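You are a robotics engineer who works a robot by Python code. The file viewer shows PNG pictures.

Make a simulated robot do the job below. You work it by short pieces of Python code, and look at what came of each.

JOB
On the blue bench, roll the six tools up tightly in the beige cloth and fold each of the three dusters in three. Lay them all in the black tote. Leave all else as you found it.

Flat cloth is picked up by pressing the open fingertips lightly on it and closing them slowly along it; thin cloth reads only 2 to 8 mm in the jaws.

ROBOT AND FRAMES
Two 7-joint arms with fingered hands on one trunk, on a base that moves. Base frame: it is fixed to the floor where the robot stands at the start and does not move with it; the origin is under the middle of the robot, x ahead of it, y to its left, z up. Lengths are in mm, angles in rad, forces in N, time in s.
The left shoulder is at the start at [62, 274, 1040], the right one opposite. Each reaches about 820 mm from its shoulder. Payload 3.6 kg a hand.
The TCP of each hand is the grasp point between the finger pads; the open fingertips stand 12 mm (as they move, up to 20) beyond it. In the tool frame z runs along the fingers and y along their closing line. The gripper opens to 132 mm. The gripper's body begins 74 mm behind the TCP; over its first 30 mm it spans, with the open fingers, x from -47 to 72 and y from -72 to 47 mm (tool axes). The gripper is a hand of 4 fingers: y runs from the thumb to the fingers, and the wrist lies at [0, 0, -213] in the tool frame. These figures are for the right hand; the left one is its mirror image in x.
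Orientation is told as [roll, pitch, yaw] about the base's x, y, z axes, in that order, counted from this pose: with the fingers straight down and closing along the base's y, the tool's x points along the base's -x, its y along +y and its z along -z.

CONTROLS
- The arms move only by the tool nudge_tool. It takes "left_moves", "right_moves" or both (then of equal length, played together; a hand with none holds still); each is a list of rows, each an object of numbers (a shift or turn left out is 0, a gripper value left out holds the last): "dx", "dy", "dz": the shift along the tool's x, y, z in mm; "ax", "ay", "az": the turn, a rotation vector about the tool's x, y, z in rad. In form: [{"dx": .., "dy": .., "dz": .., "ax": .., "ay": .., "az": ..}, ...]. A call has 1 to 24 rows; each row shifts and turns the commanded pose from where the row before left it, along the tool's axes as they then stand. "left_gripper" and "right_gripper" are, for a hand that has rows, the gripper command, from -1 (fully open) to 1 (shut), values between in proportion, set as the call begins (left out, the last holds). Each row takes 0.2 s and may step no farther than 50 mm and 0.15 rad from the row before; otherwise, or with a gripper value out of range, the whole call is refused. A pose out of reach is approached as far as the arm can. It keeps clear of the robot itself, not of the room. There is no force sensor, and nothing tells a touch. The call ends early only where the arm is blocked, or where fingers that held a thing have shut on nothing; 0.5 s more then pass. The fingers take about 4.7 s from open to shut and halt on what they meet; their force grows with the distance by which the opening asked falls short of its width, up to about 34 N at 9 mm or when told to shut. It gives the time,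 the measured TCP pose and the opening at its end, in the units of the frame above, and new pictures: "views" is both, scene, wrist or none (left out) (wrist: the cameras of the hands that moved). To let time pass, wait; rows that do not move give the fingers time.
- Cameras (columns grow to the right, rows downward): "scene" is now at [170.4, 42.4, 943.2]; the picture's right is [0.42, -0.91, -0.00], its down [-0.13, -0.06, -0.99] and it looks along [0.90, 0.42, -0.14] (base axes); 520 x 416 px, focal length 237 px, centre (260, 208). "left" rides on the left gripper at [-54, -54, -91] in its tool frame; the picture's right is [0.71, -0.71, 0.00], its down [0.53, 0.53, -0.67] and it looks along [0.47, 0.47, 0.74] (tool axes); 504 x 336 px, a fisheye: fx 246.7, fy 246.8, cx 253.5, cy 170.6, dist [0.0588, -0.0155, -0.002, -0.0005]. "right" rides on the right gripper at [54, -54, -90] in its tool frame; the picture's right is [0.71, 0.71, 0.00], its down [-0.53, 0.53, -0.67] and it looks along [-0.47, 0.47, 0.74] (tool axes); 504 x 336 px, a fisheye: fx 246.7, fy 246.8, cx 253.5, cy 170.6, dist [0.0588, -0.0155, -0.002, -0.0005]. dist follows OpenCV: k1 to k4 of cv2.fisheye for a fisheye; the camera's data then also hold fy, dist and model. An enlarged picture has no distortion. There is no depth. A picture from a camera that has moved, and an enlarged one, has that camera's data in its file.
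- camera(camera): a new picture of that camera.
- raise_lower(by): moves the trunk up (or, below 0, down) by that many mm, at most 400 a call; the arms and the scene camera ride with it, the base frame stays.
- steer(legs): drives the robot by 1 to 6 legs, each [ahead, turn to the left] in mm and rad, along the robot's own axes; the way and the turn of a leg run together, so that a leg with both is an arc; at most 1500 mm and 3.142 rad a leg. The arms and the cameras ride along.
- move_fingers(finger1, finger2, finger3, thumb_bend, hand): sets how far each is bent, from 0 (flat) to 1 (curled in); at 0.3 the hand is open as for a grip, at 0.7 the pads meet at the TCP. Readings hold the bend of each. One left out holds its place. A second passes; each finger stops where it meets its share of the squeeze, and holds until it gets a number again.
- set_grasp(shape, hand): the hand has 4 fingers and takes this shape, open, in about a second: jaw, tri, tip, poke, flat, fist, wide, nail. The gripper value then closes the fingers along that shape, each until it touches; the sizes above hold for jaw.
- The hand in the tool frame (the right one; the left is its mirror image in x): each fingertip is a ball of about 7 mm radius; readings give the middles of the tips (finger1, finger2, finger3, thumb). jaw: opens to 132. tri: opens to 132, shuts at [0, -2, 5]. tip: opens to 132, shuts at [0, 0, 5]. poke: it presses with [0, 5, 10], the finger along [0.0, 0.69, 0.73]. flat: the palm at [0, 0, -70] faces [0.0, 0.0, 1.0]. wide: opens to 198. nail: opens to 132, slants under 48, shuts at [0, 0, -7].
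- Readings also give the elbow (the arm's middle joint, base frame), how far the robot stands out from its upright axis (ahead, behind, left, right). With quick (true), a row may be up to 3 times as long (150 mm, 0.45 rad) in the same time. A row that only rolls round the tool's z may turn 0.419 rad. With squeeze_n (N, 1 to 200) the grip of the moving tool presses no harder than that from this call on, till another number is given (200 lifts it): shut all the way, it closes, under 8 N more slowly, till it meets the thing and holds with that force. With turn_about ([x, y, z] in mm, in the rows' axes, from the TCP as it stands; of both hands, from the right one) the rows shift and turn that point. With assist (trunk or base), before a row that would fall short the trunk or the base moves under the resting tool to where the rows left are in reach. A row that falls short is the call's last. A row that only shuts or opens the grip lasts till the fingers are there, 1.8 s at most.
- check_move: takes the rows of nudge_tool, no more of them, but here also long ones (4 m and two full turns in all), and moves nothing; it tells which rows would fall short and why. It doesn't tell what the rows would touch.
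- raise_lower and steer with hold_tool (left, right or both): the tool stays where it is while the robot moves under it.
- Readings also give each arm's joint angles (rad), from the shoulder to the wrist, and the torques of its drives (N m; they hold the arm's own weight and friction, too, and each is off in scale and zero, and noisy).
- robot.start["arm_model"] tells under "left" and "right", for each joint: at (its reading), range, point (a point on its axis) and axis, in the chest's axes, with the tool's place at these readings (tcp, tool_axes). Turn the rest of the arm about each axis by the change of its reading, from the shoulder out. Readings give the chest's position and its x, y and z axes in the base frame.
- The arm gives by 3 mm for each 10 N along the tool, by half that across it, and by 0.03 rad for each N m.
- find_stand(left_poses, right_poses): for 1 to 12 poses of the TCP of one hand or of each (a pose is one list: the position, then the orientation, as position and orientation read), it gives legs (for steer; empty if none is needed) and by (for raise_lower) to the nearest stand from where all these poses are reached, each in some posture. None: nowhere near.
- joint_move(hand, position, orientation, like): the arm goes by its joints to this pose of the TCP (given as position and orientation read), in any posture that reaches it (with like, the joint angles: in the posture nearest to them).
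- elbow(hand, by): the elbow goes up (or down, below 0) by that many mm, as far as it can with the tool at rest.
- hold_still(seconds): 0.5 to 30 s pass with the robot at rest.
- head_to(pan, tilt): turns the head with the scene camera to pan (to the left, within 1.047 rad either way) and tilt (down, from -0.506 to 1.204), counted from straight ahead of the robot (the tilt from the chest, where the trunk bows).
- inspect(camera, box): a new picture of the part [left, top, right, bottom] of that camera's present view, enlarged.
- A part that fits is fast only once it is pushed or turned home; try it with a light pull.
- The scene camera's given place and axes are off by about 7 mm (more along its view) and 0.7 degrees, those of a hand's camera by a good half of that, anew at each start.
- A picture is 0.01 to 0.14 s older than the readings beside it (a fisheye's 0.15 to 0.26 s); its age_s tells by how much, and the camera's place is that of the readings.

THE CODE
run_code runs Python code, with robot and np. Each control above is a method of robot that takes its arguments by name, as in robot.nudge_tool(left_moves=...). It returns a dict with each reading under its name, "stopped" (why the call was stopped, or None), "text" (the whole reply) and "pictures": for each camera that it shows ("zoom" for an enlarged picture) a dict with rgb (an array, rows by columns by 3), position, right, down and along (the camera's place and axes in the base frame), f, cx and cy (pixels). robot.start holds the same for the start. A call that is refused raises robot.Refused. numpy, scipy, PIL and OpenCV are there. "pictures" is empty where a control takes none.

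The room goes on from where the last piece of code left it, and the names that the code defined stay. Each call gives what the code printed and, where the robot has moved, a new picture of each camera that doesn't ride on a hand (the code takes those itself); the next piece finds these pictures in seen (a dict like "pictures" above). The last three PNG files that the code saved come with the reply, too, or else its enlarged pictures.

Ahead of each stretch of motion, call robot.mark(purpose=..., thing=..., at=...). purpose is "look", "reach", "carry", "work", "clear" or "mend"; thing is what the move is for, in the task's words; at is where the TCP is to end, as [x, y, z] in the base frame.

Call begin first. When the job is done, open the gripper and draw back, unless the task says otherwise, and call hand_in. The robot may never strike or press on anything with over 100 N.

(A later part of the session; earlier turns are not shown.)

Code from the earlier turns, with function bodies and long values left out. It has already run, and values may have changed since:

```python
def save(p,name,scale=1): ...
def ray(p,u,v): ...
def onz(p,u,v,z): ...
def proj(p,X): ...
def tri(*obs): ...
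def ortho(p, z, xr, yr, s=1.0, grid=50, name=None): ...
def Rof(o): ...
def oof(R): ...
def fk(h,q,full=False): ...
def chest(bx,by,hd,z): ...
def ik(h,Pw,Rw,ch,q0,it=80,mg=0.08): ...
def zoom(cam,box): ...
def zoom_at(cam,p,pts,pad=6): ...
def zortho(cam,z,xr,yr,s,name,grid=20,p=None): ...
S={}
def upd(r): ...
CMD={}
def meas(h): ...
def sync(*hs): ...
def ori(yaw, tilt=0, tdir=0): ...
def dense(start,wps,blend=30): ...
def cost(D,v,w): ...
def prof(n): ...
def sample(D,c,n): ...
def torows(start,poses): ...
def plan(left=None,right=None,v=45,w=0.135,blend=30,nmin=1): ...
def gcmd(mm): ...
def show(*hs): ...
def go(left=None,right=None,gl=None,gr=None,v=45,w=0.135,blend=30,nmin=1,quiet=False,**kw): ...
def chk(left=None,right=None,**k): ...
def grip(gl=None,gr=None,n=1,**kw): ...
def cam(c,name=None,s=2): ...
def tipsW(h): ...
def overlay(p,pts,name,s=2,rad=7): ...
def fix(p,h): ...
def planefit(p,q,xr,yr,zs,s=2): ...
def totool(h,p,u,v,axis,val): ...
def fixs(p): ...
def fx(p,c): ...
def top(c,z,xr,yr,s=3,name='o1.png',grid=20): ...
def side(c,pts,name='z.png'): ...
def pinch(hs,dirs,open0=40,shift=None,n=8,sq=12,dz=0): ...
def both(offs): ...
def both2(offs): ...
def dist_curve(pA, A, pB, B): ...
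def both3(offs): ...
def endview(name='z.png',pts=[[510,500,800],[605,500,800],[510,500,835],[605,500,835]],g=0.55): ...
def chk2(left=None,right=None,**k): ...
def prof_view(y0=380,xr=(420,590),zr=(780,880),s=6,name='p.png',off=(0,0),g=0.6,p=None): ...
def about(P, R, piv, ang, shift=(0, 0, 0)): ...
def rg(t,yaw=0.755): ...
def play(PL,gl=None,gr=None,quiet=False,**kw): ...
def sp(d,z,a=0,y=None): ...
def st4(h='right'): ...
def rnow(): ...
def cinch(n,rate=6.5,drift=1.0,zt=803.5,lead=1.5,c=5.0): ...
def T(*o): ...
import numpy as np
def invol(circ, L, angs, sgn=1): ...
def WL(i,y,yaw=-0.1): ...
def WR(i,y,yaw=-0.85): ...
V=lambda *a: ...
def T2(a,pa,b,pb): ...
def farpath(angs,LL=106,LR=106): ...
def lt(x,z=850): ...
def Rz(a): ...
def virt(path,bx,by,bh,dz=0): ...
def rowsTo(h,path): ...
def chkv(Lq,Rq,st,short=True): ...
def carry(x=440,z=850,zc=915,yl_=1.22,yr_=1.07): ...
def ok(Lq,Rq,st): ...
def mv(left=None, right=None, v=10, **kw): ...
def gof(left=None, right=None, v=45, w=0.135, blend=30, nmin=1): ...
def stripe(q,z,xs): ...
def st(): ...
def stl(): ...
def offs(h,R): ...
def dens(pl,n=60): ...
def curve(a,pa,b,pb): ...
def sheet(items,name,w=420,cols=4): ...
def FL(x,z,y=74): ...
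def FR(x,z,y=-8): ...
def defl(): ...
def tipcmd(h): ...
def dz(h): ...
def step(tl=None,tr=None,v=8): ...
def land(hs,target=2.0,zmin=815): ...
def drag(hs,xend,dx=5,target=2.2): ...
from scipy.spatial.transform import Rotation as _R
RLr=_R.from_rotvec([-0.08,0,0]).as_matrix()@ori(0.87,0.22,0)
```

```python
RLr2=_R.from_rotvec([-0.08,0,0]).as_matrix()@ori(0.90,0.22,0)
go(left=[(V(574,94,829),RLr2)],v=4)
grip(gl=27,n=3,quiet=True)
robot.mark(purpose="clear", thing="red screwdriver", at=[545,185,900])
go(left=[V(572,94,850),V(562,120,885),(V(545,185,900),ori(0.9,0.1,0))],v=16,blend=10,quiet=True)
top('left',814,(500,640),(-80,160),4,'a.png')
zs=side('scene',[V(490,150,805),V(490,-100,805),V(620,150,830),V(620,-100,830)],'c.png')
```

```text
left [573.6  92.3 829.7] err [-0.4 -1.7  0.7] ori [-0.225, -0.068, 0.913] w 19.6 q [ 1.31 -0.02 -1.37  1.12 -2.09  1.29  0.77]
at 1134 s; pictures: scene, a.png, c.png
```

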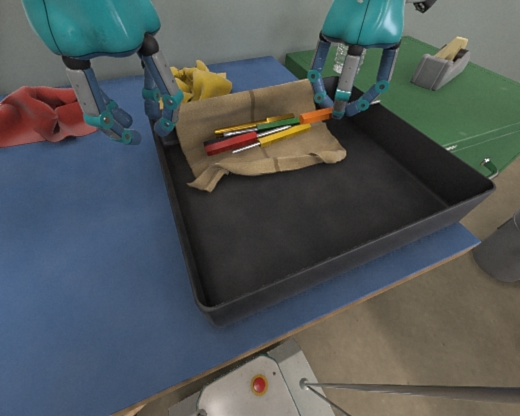

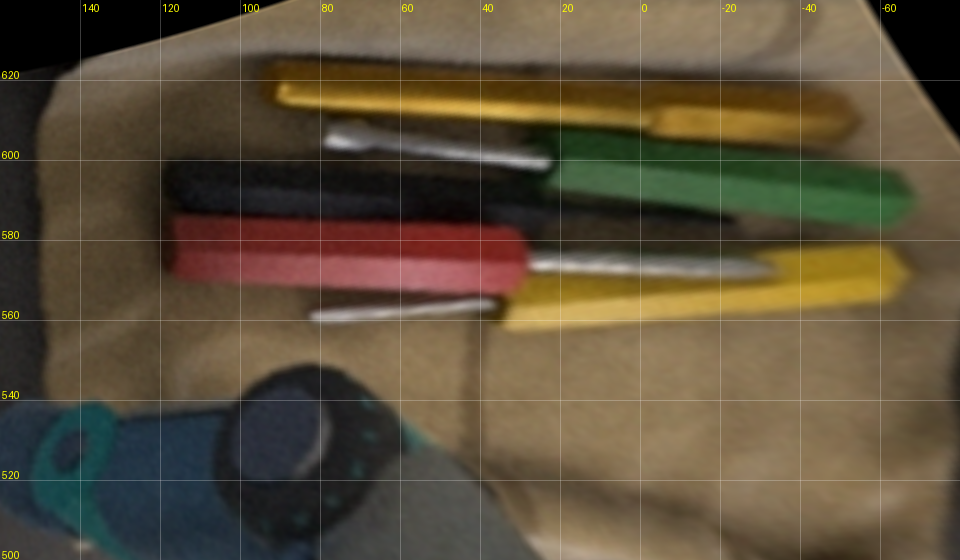

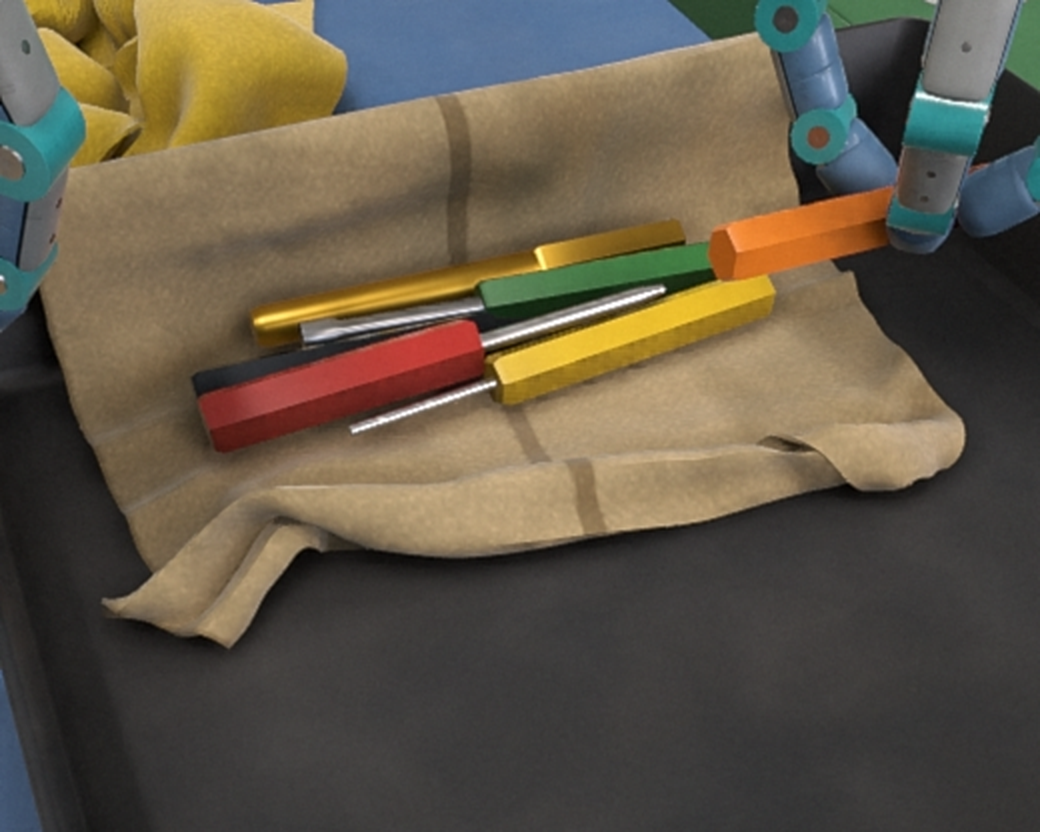

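```python
RRo=ori(0.785,0.42,0)
robot.mark(purpose="carry", thing="orange screwdriver", at=[597,47,836])
go(right=[V(540,-20,875),(V(585,40,865),RRo),V(597,47,845)],v=18,blend=10)
top('left',836,(520,650),(-60,160),4,'a.png')
zs=side('scene',[V(520,150,805),V(520,-100,805),V(630,150,850),V(630,-100,850)],'c.png')
print(tipsW('right').round().tolist())
```

```text
right [596.8  47.1 843.7] err [-0.2  0.1 -1.3] ori [-0.305, -0.288, 0.831] w 18.0 q [ 0.95  0.73 -1.19  1.91  0.71 -1.44 -1.  ]
[[590.0, 38.0, 837.0], [590.0, 56.0, 836.0], [607.0, 58.0, 844.0], [608.0, 36.0, 843.0]]
at 1137 s; pictures: scene, a.png, c.png
```

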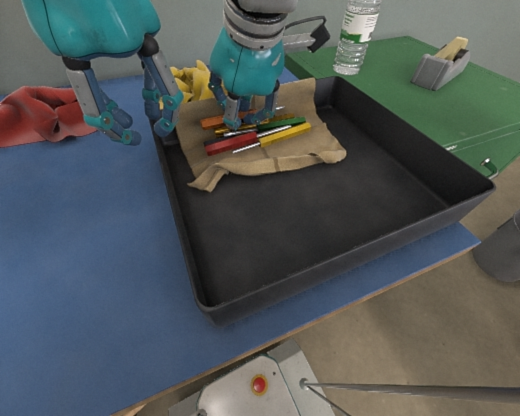

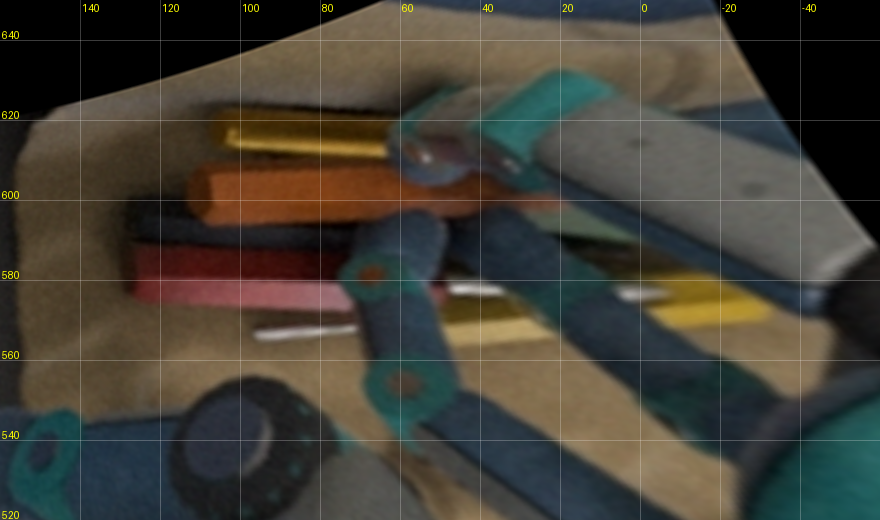

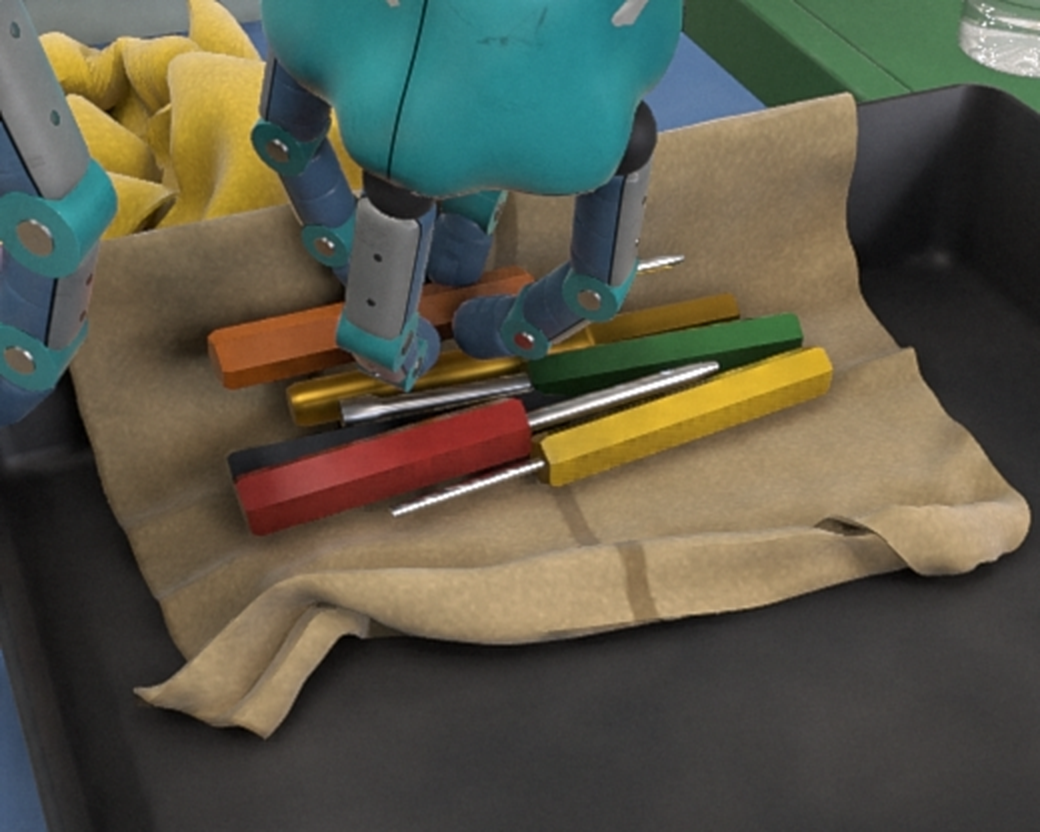

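```python
go(right=[V(599,47,834)],v=4)
grip(gr=25,n=3,quiet=True)
robot.mark(purpose="clear", thing="orange screwdriver", at=[520,-50,880])
go(right=[V(597,47,855),(V(560,0,885),ori(0.785,0.2,0)),(V(520,-55,885),ori(1.0))],v=18,blend=10,quiet=True)
top('left',816,(480,640),(-100,170),4,'a.png')
zs=side('scene',[V(490,150,805),V(490,-100,805),V(620,150,830),V(620,-100,830)],'c.png')
```

```text
right [598.7  46.7 832.6] err [-0.3 -0.3 -1.4] ori [-0.304, -0.288, 0.831] w 17.2 q [ 0.94  0.72 -1.2   1.88  0.7  -1.41 -1.  ]
at 1142 s; pictures: scene, a.png, c.png
```

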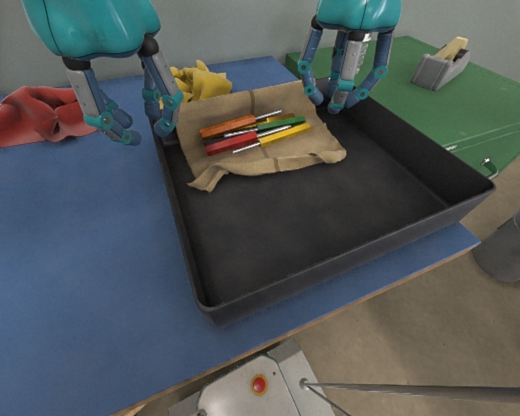

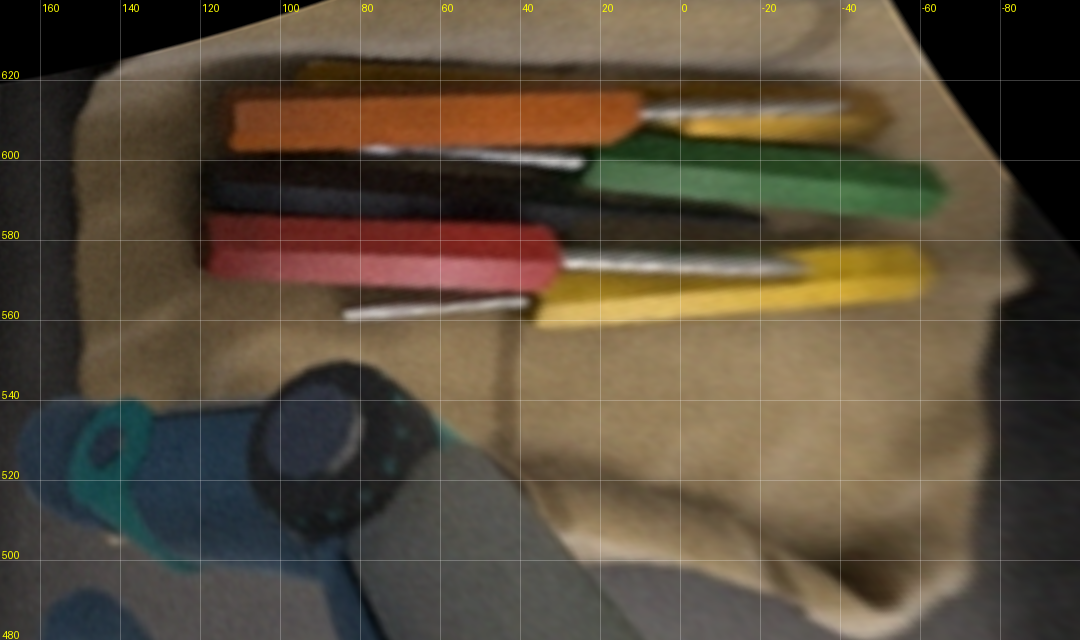

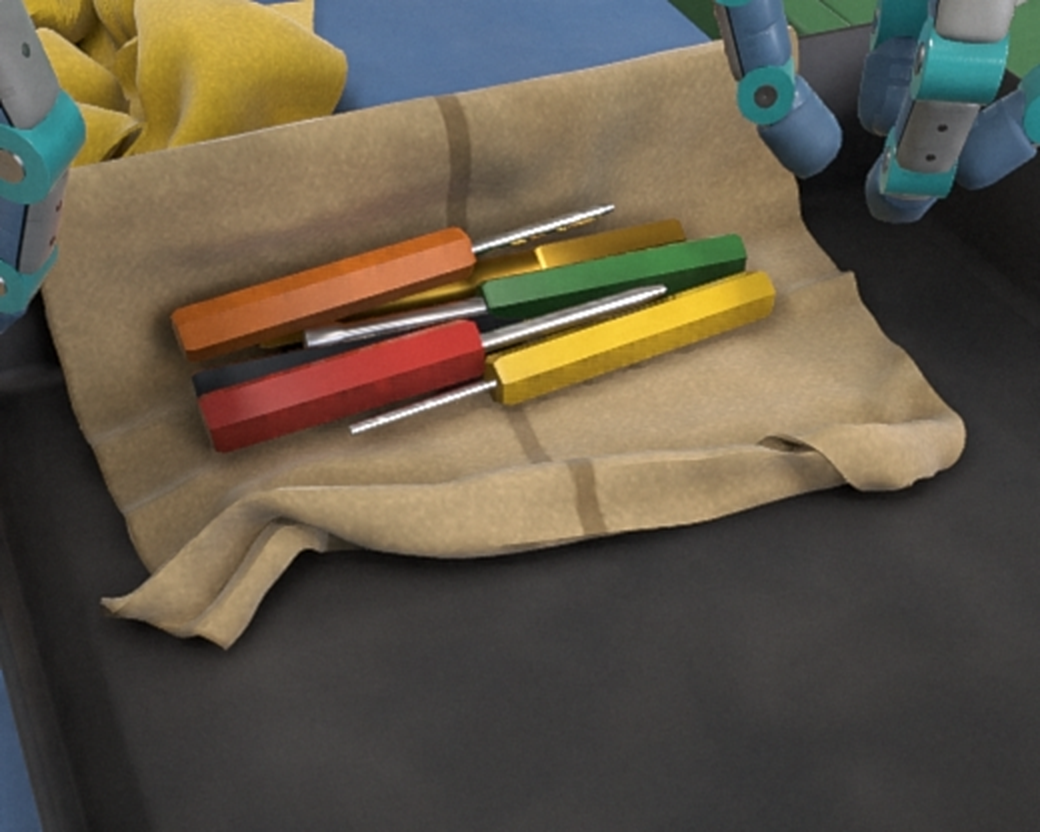

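```python
robot.mark(purpose="reach", thing="flap of the beige cloth", at=[508,134,865])
upd(robot.move_fingers(finger1=0.3,finger2=0.58,finger3=0,thumb_bend=0.58,hand='left')); upd(robot.move_fingers(finger1=0.3,finger2=0.58,finger3=0,thumb_bend=0.58,hand='right'))
upd(robot.move_fingers(finger1=1.0,hand='left')); upd(robot.move_fingers(finger1=1.0,hand='right'))
RLp=ori(1.75,0.0,0); RRp=ori(1.72,0.0,0)
gof(left=[(V(515,150,885),ori(1.4)),(V(508,134,862),RLp)],right=[(V(500,-60,878),ori(1.4)),(V(488,-60,862),RRp)],v=20,blend=12)
st(); stl()
zs=side('scene',[V(450,170,805),V(450,-100,805),V(600,170,830),V(600,-100,830)],'a.png')
zl=side('left',[V(470,175,805),V(470,80,805),V(565,175,820),V(565,80,820)],'b.png')
zr=side('right',[V(445,-105,805),V(445,-10,805),V(540,-105,820),V(540,-10,820)],'c.png')
```

```text
SHORT left 18.453184007102962
SHORT right 16.021860066796243
cmd [503.  -64.7 865.1] err [0. 0. 0.] [0.81, 0.57, 0.2, 0.57] [[476.0, -67.0, 860.0], [531.0, -63.0, 861.0]]
L cmd [490.2 129.2 861.2] err [0. 0. 0.] [0.94, 0.57, 0.09, 0.57] [[462.0, 128.0, 857.0], [518.0, 130.0, 855.0]]
at 1149 s; pictures: scene, a.png, b.png, c.png
```

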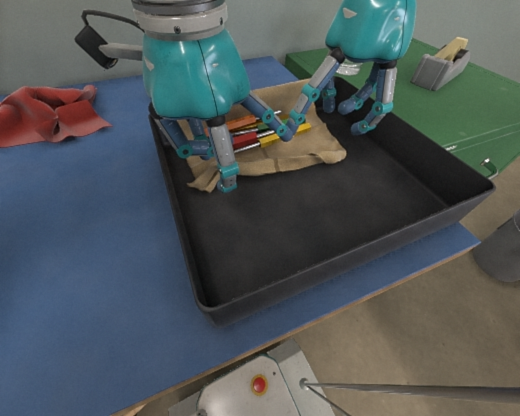

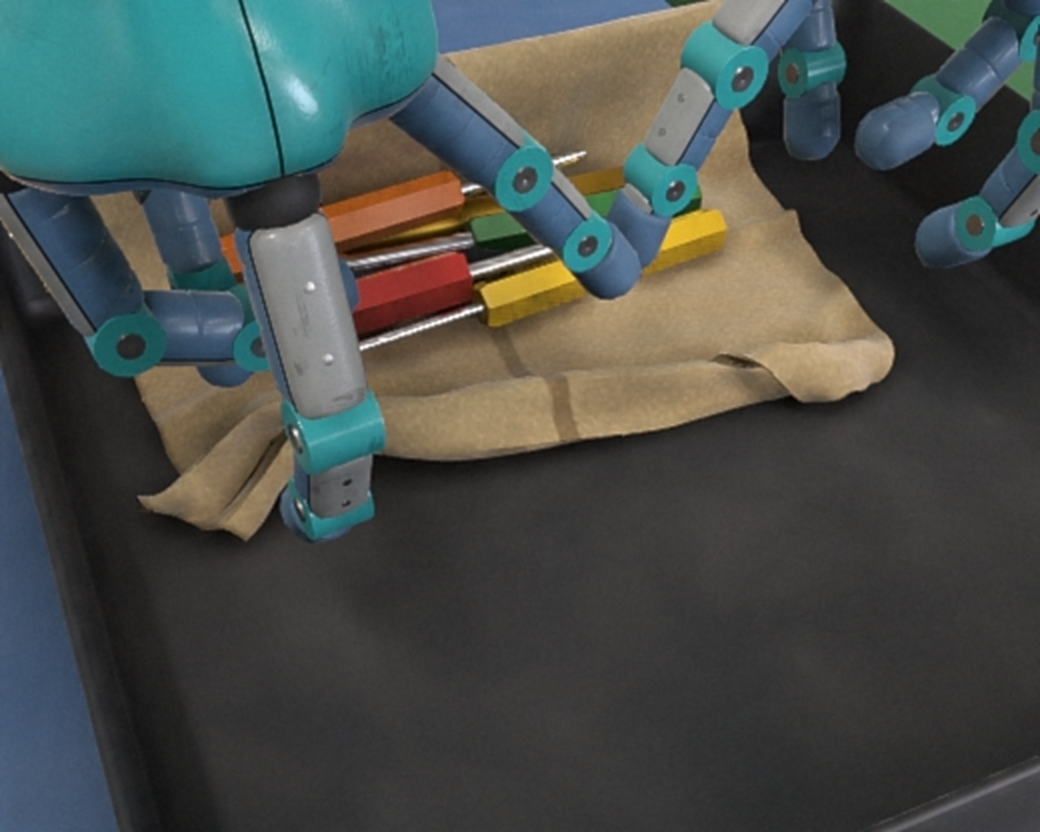

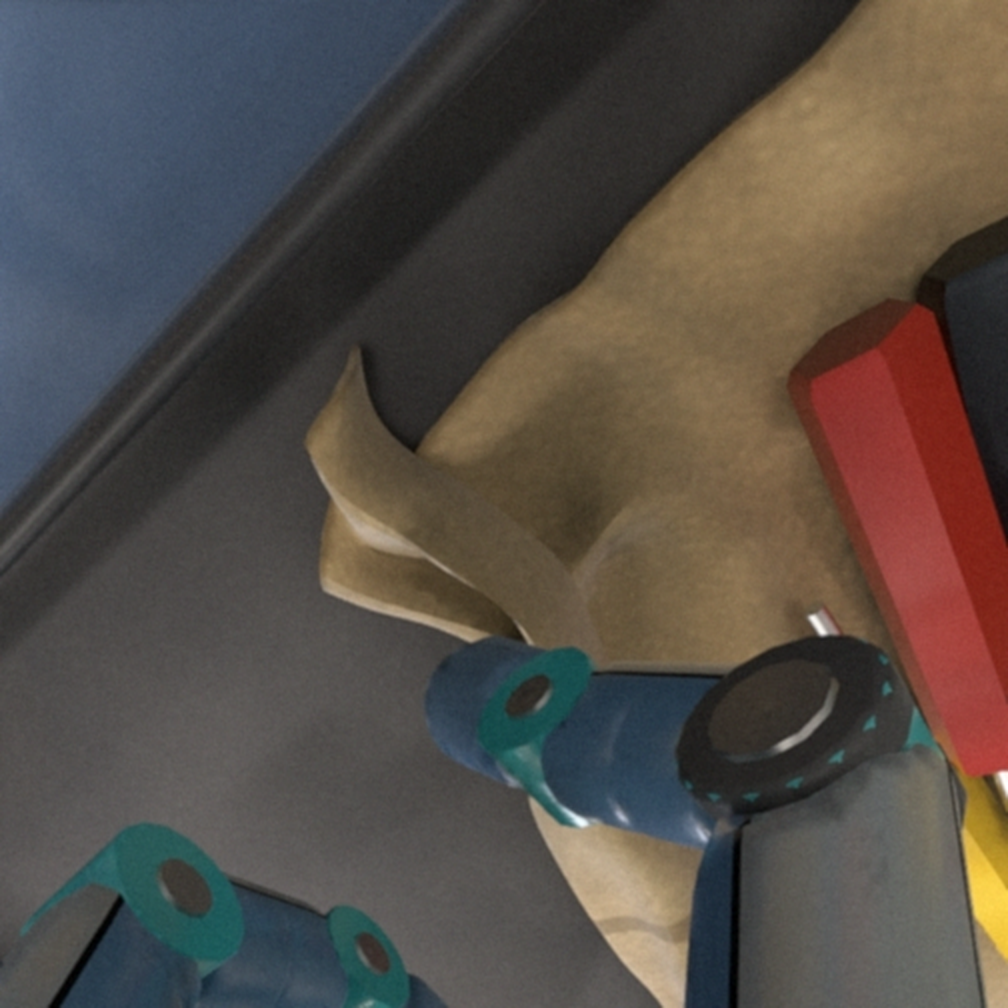

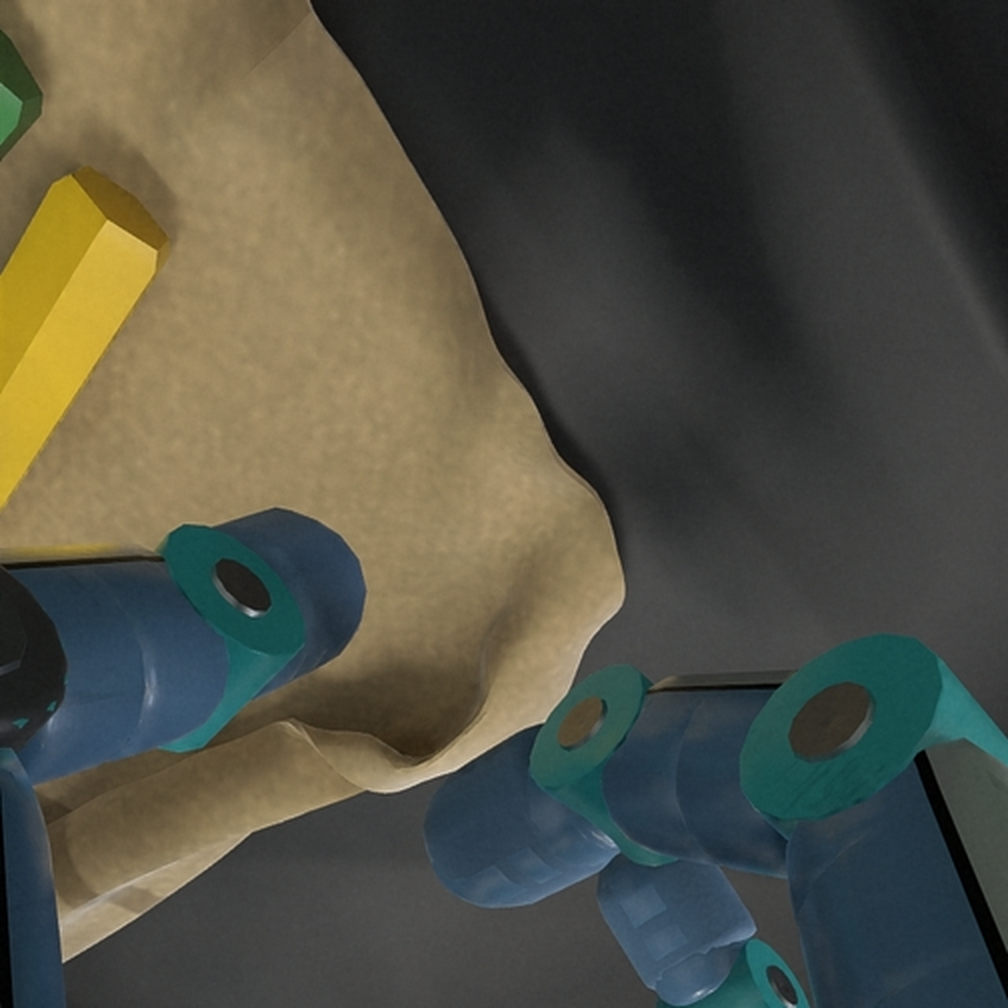

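```python
robot.mark(purpose="mend", thing="free fingers of both hands", at=[506,134,862])
RLp=ori(1.3,0.0,0); RRp=ori(1.28,0.0,0)
gof(left=[(V(492,134,863),ori(1.4)),(V(506,134,862),RLp)],right=[(V(501,-66,865),ori(1.4)),(V(490,-62,862),RRp)],v=10,w=0.1,blend=8)
upd(robot.move_fingers(finger1=1.0,finger3=0,hand='left')); upd(robot.move_fingers(finger1=1.0,finger3=0,hand='right'))
st(); stl(); print(tipsW('left')[2].round(),tipsW('right')[2].round())
zs=side('scene',[V(450,170,805),V(450,-100,805),V(600,170,830),V(600,-100,830)],'a.png')
top('left',810,(460,580),(60,190),7,'b.png'); top('right',808,(440,560),(-110,20),7,'c.png')
```

```text
SHORT left 12.3
SHORT right 11.28981842192338
cmd [478.9 -62.5 860. ] err [-0.1 -0.3 -0.2] [1.0, 0.57, 0.1, 0.57] [[452.0, -57.0, 855.0], [506.0, -69.0, 854.0]]
L cmd [517.  139.5 862.2] err [0.2 0.2 0. ] [1.0, 0.57, 0.07, 0.57] [[490.0, 145.0, 857.0], [544.0, 134.0, 857.0]]
[499.  47. 871.] [499.  27. 865.]
at 1152 s; pictures: scene, a.png, b.png, c.png
```

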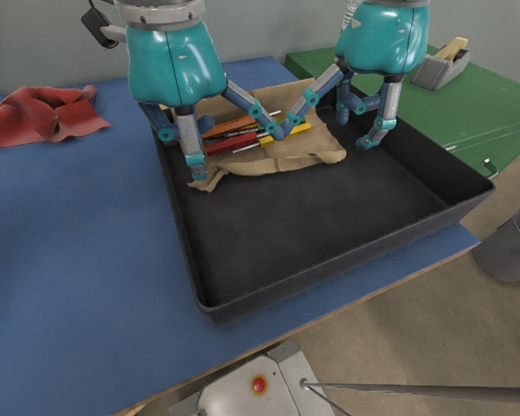

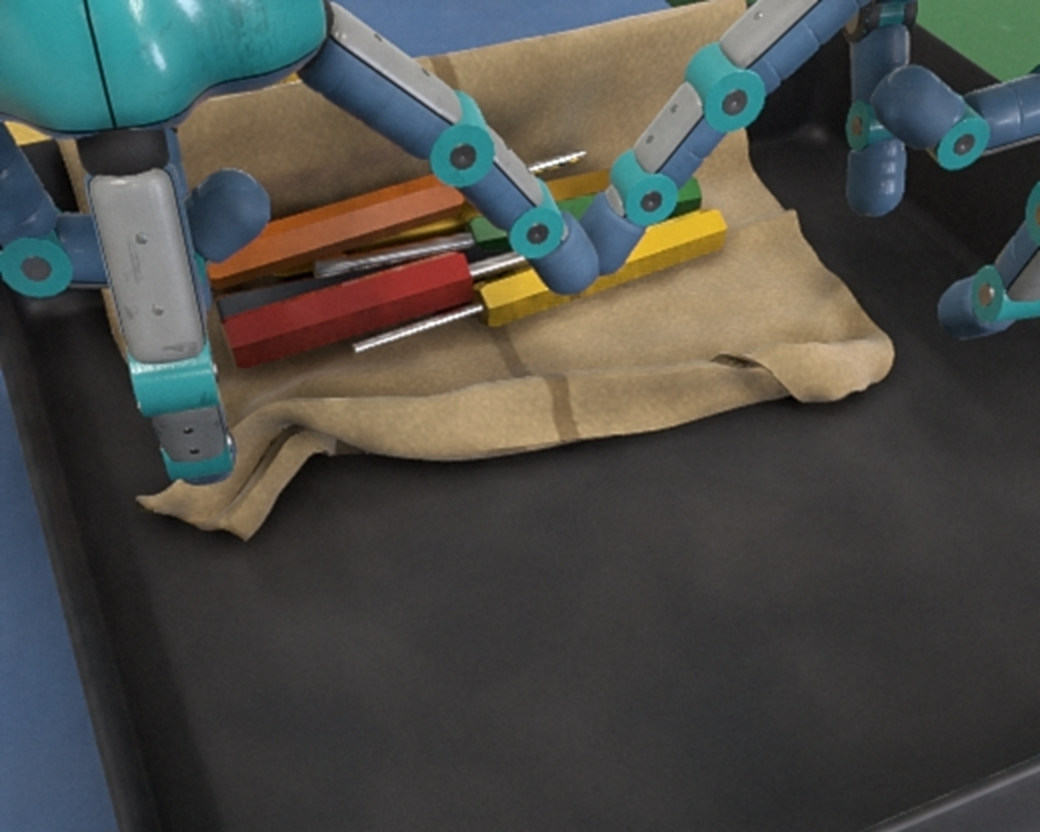

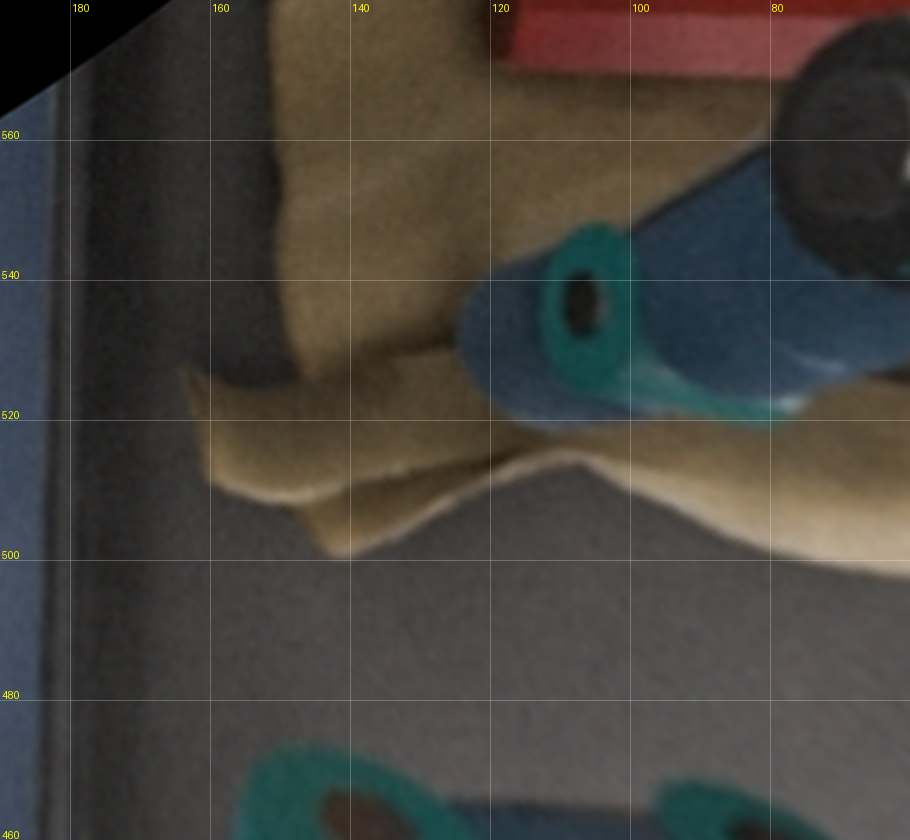

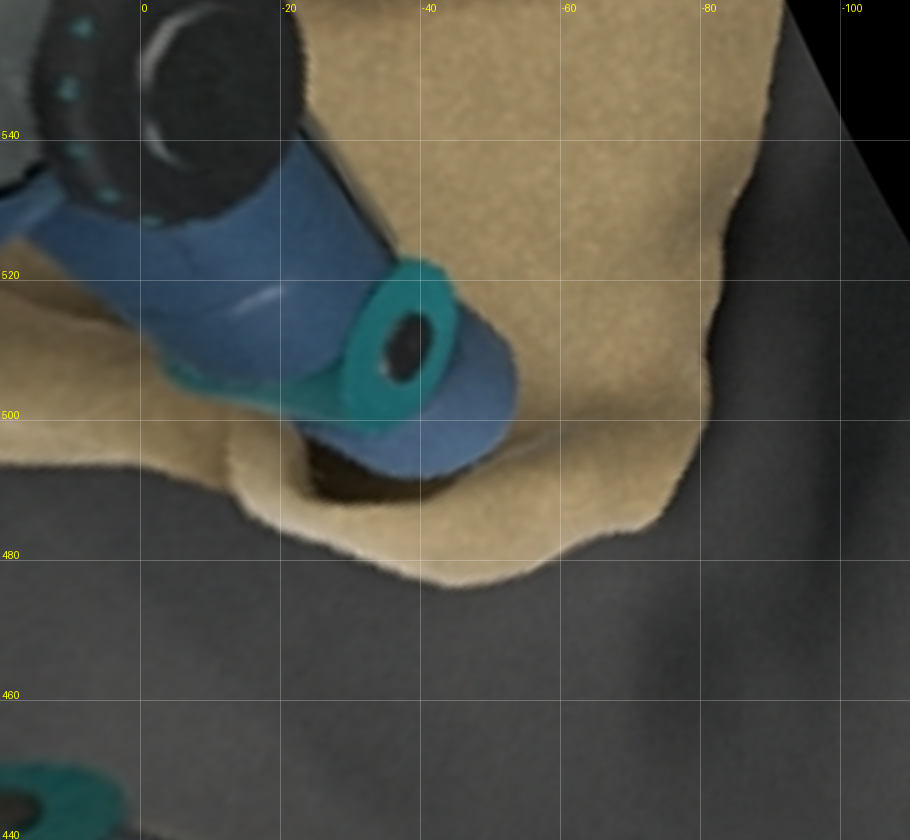

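```python
st()
c=cam('scene','a.png')
cl=cam('left','b.png')
cr=cam('right','c.png')
```

```text
cmd [478.9 -62.5 860. ] err [-0.1 -0.3 -0.2] [1.0, 0.57, 0.1, 0.57] [[452.0, -57.0, 855.0], [506.0, -69.0, 854.0]]
at 1152 s; pictures: a.png, b.png, c.png
```

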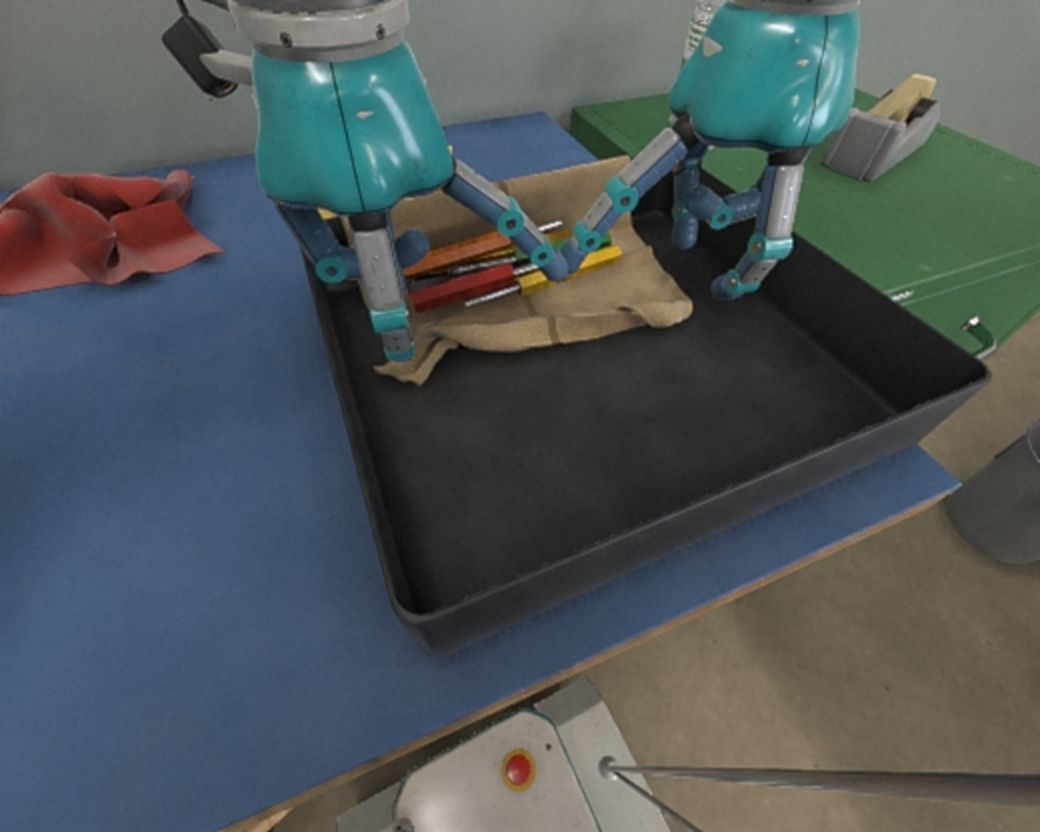

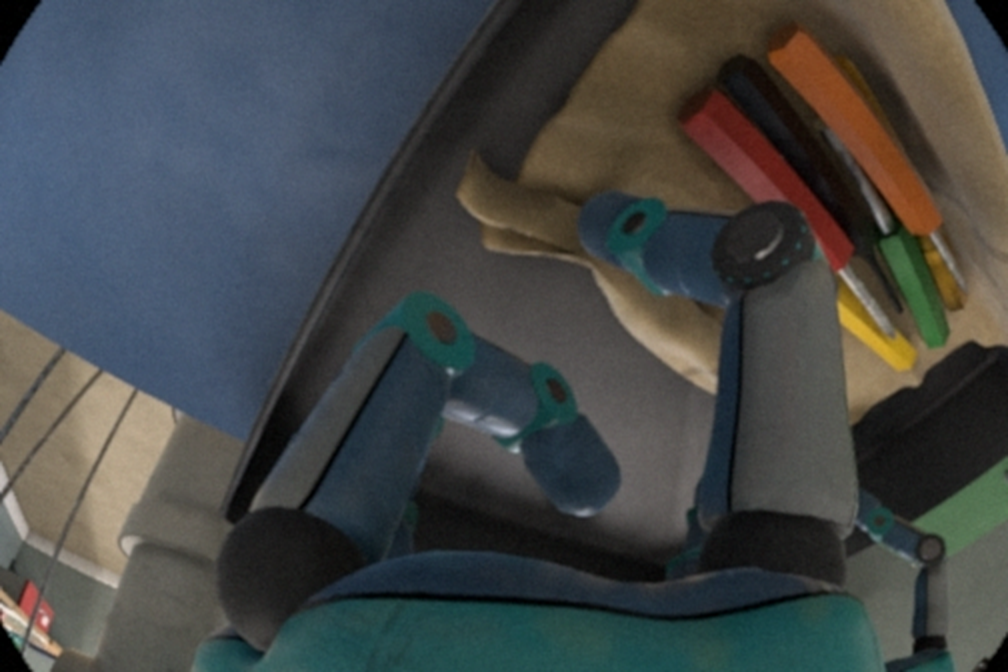

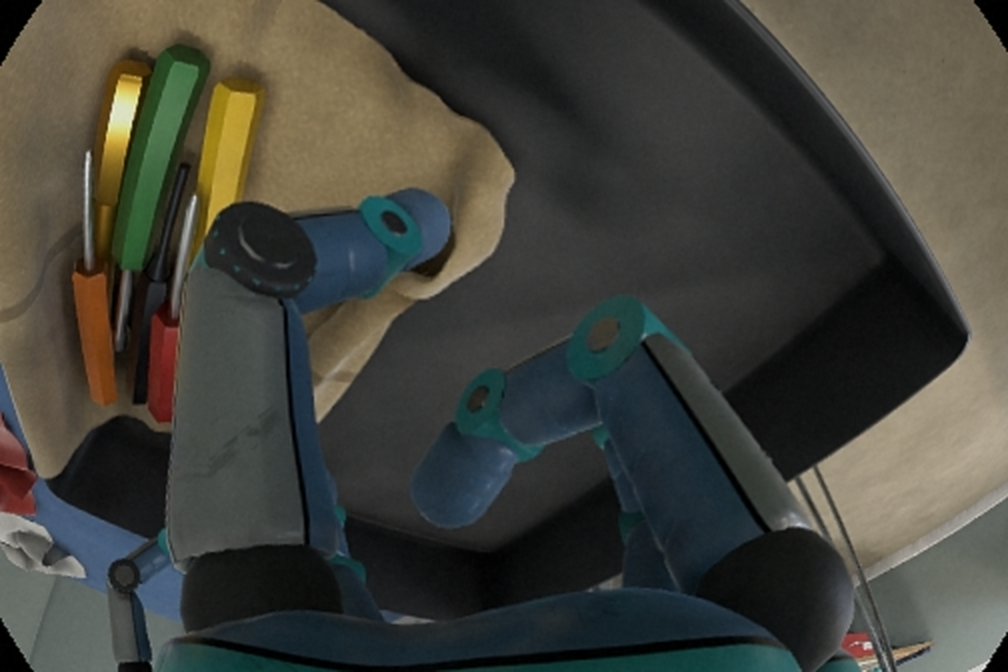

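```python
top('scene',806,(440,660),(-110,190),3,'o1.png')
top('left',806,(440,600),(60,190),5,'o2.png')
top('right',806,(440,600),(-110,20),5,'o3.png')
stl(); st(); print(tipsW('left').round(0), tipsW('right').round(0))
```

```text
L cmd [517.  139.5 862.2] err [0.2 0.2 0. ] [1.0, 0.57, 0.07, 0.57] [[490.0, 145.0, 857.0], [544.0, 134.0, 857.0]]
cmd [478.9 -62.5 860. ] err [-0.1 -0.3 -0.2] [1.0, 0.57, 0.1, 0.57] [[452.0, -57.0, 855.0], [506.0, -69.0, 854.0]]
[[514. 123. 901.]
 [490. 145. 857.]
 [499.  47. 871.]
 [544. 134. 857.]] [[483. -46. 898.]
 [452. -57. 855.]
 [499.  27. 865.]
 [506. -69. 854.]]
at 1152 s; pictures: o1.png, o2.png, o3.png
```

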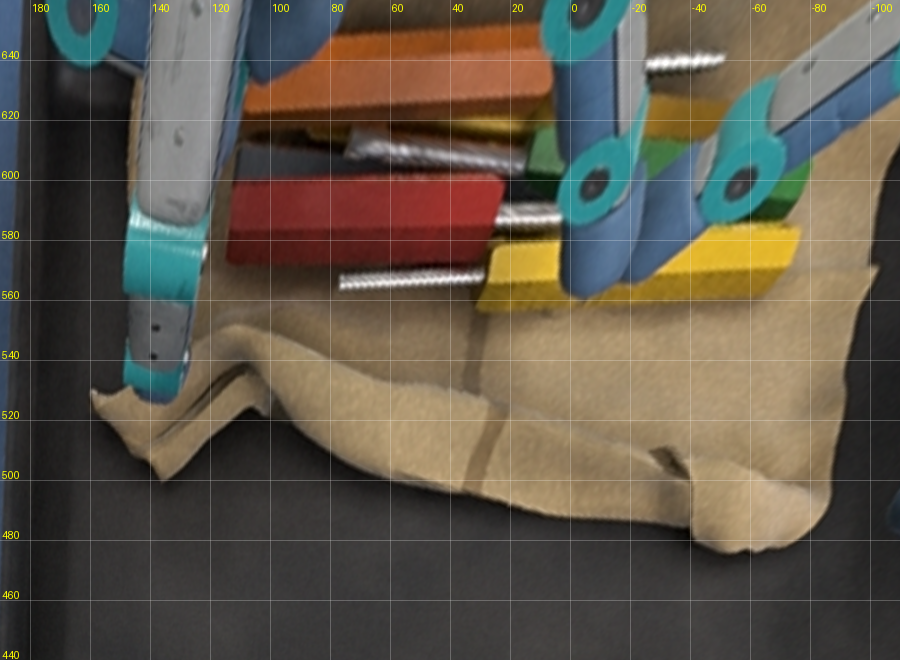

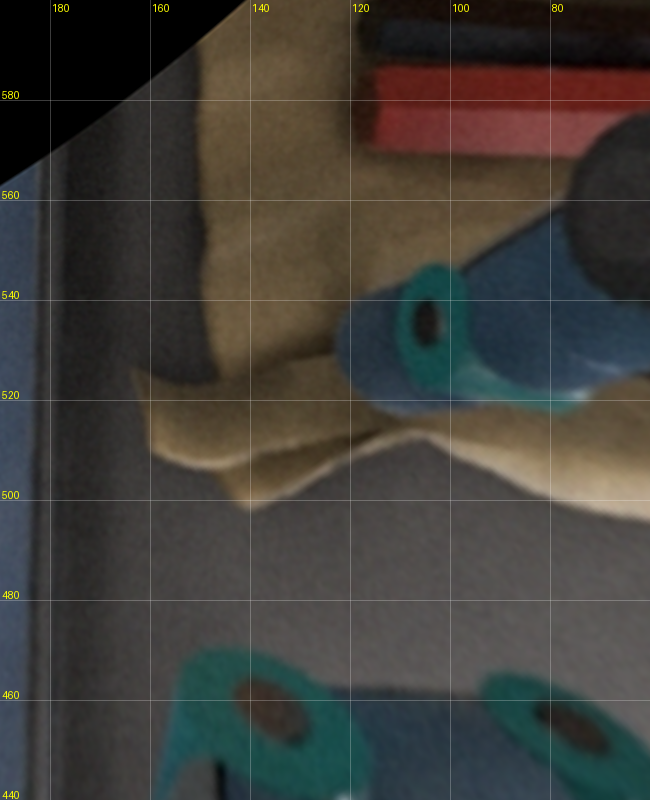

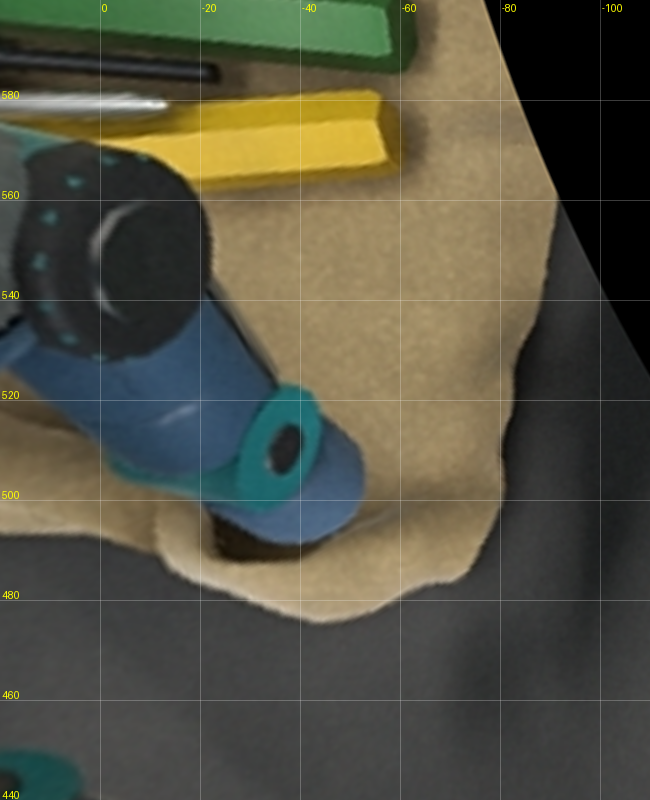

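```python
robot.mark(purpose='reach',thing='beige cloth',at=[492,-58,815])
RA=ori(1.25); 
print(np.round(CMD['left'][1],3), np.round(ori(1.3),3))
l=[(V(516,139.5,862),ori(1.3)),(V(511,136,850),RA)]
r=[(V(481,-84,860),ori(1.3)),(V(493,-80,852),RA)]
print(chk2(l,r,v=25,blend=5))
gof(l,r,v=25,blend=5)
upd(robot.move_fingers(finger3=0.0,hand='left')); upd(robot.move_fingers(finger3=0.0,hand='right'))
stl(); st(); print(tipsW('left').round(0), tipsW('right').round(0))
c=cam('scene','a.png')
```

```text
[[-0.187 -0.982  0.01 ]
 [-0.982  0.187  0.005]
 [-0.007 -0.009 -1.   ]] [[-0.267 -0.964  0.   ]
 [-0.964  0.267  0.   ]
 [ 0.     0.    -1.   ]]
every row is in reach
L cmd [511. 136. 850.] err [ 6.3 -0.2  0.8] [1.0, 0.57, 0.05, 0.57] [[490.0, 144.0, 846.0], [544.0, 128.0, 846.0]]
cmd [493. -80. 852.] err [-4.4  4.  -0.6] [1.0, 0.57, 0.04, 0.57] [[462.0, -69.0, 847.0], [515.0, -83.0, 846.0]]
[[513. 120. 890.]
 [490. 144. 846.]
 [491.  43. 862.]
 [544. 128. 846.]] [[494. -60. 890.]
 [462. -69. 847.]
 [516.  18. 862.]
 [515. -83. 846.]]
at 1155 s; pictures: scene, a.png
```

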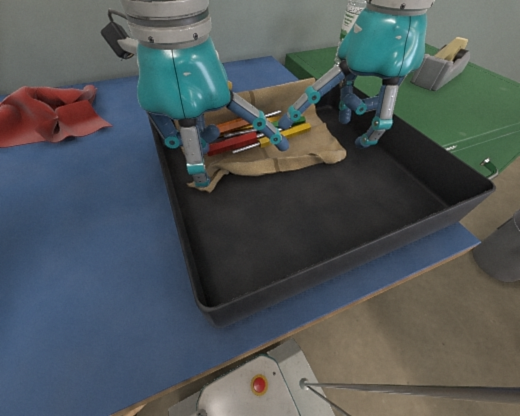

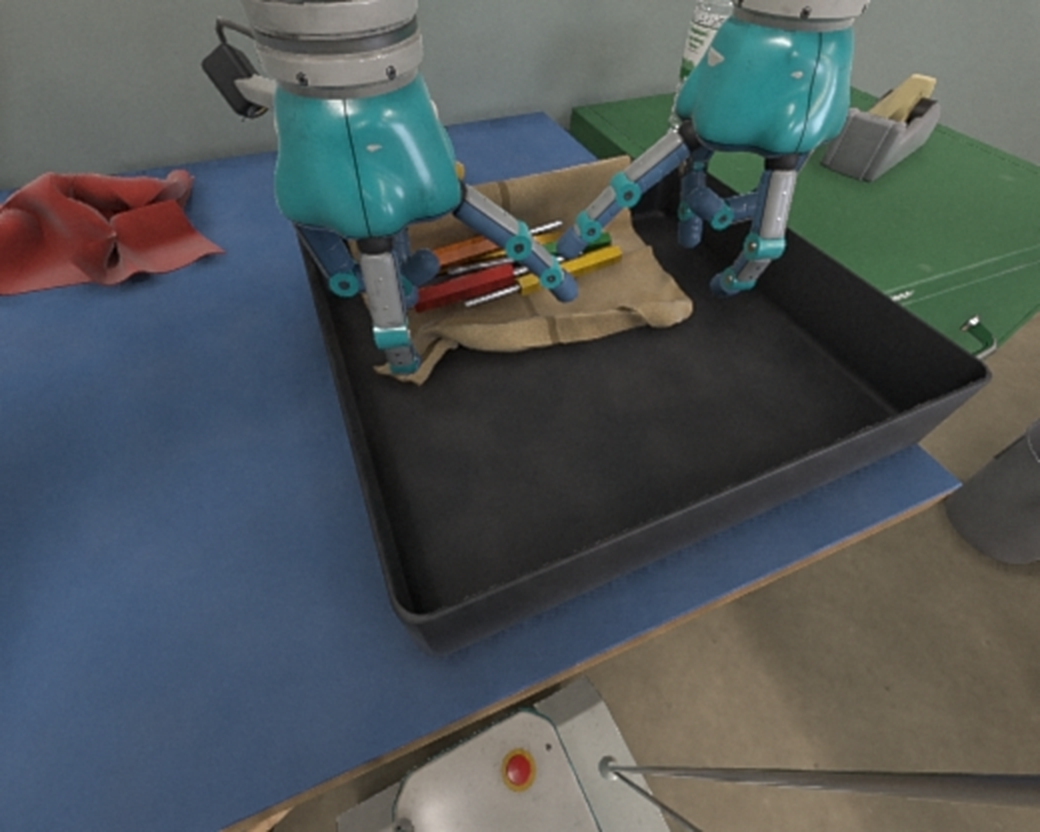

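```python
sync()
print(_R.from_matrix(CMD['left'][1]@RA.T).as_rotvec().round(3), _R.from_matrix(CMD['right'][1]@RA.T).as_rotvec().round(3))
l=[(V(511,135,836),RA)]
r=[(V(494,-66,846),RA),(V(494,-58,834),RA)]
t=chk2(l,r,v=25,blend=5); print(t)
if t.startswith('every'):
    gof(l,r,v=20,blend=5)
stl(); st(); print(tipsW('left').round(0), tipsW('right').round(0))
zl=side('left',[V(490,160,803),V(545,110,803),V(490,110,835),V(545,160,835)],'z1.png')
zr=side('right',[V(465,-85,803),V(525,-30,803),V(465,-30,835),V(525,-85,835)],'z2.png')
zs=side('scene',[V(470,170,803),V(560,-100,803),V(470,-100,835),V(560,170,835)],'z3.png')
```

```text
[-0.    -0.007  0.04 ] [0.005 0.01  0.042]
every row is in reach
L cmd [511. 135. 836.] err [-0.4  0.4  0.1] [1.0, 0.57, 0.05, 0.57] [[484.0, 144.0, 832.0], [537.0, 126.0, 831.0]]
cmd [494. -58. 834.] err [0.6 0.  0.1] [1.0, 0.57, 0.04, 0.57] [[468.0, -50.0, 829.0], [521.0, -66.0, 829.0]]
[[506. 119. 875.]
 [484. 144. 832.]
 [481.  44. 847.]
 [537. 126. 831.]] [[500. -42. 872.]
 [468. -50. 829.]
 [526.  35. 845.]
 [521. -66. 829.]]
at 1156 s; pictures: scene, z1.png, z2.png, z3.png
```

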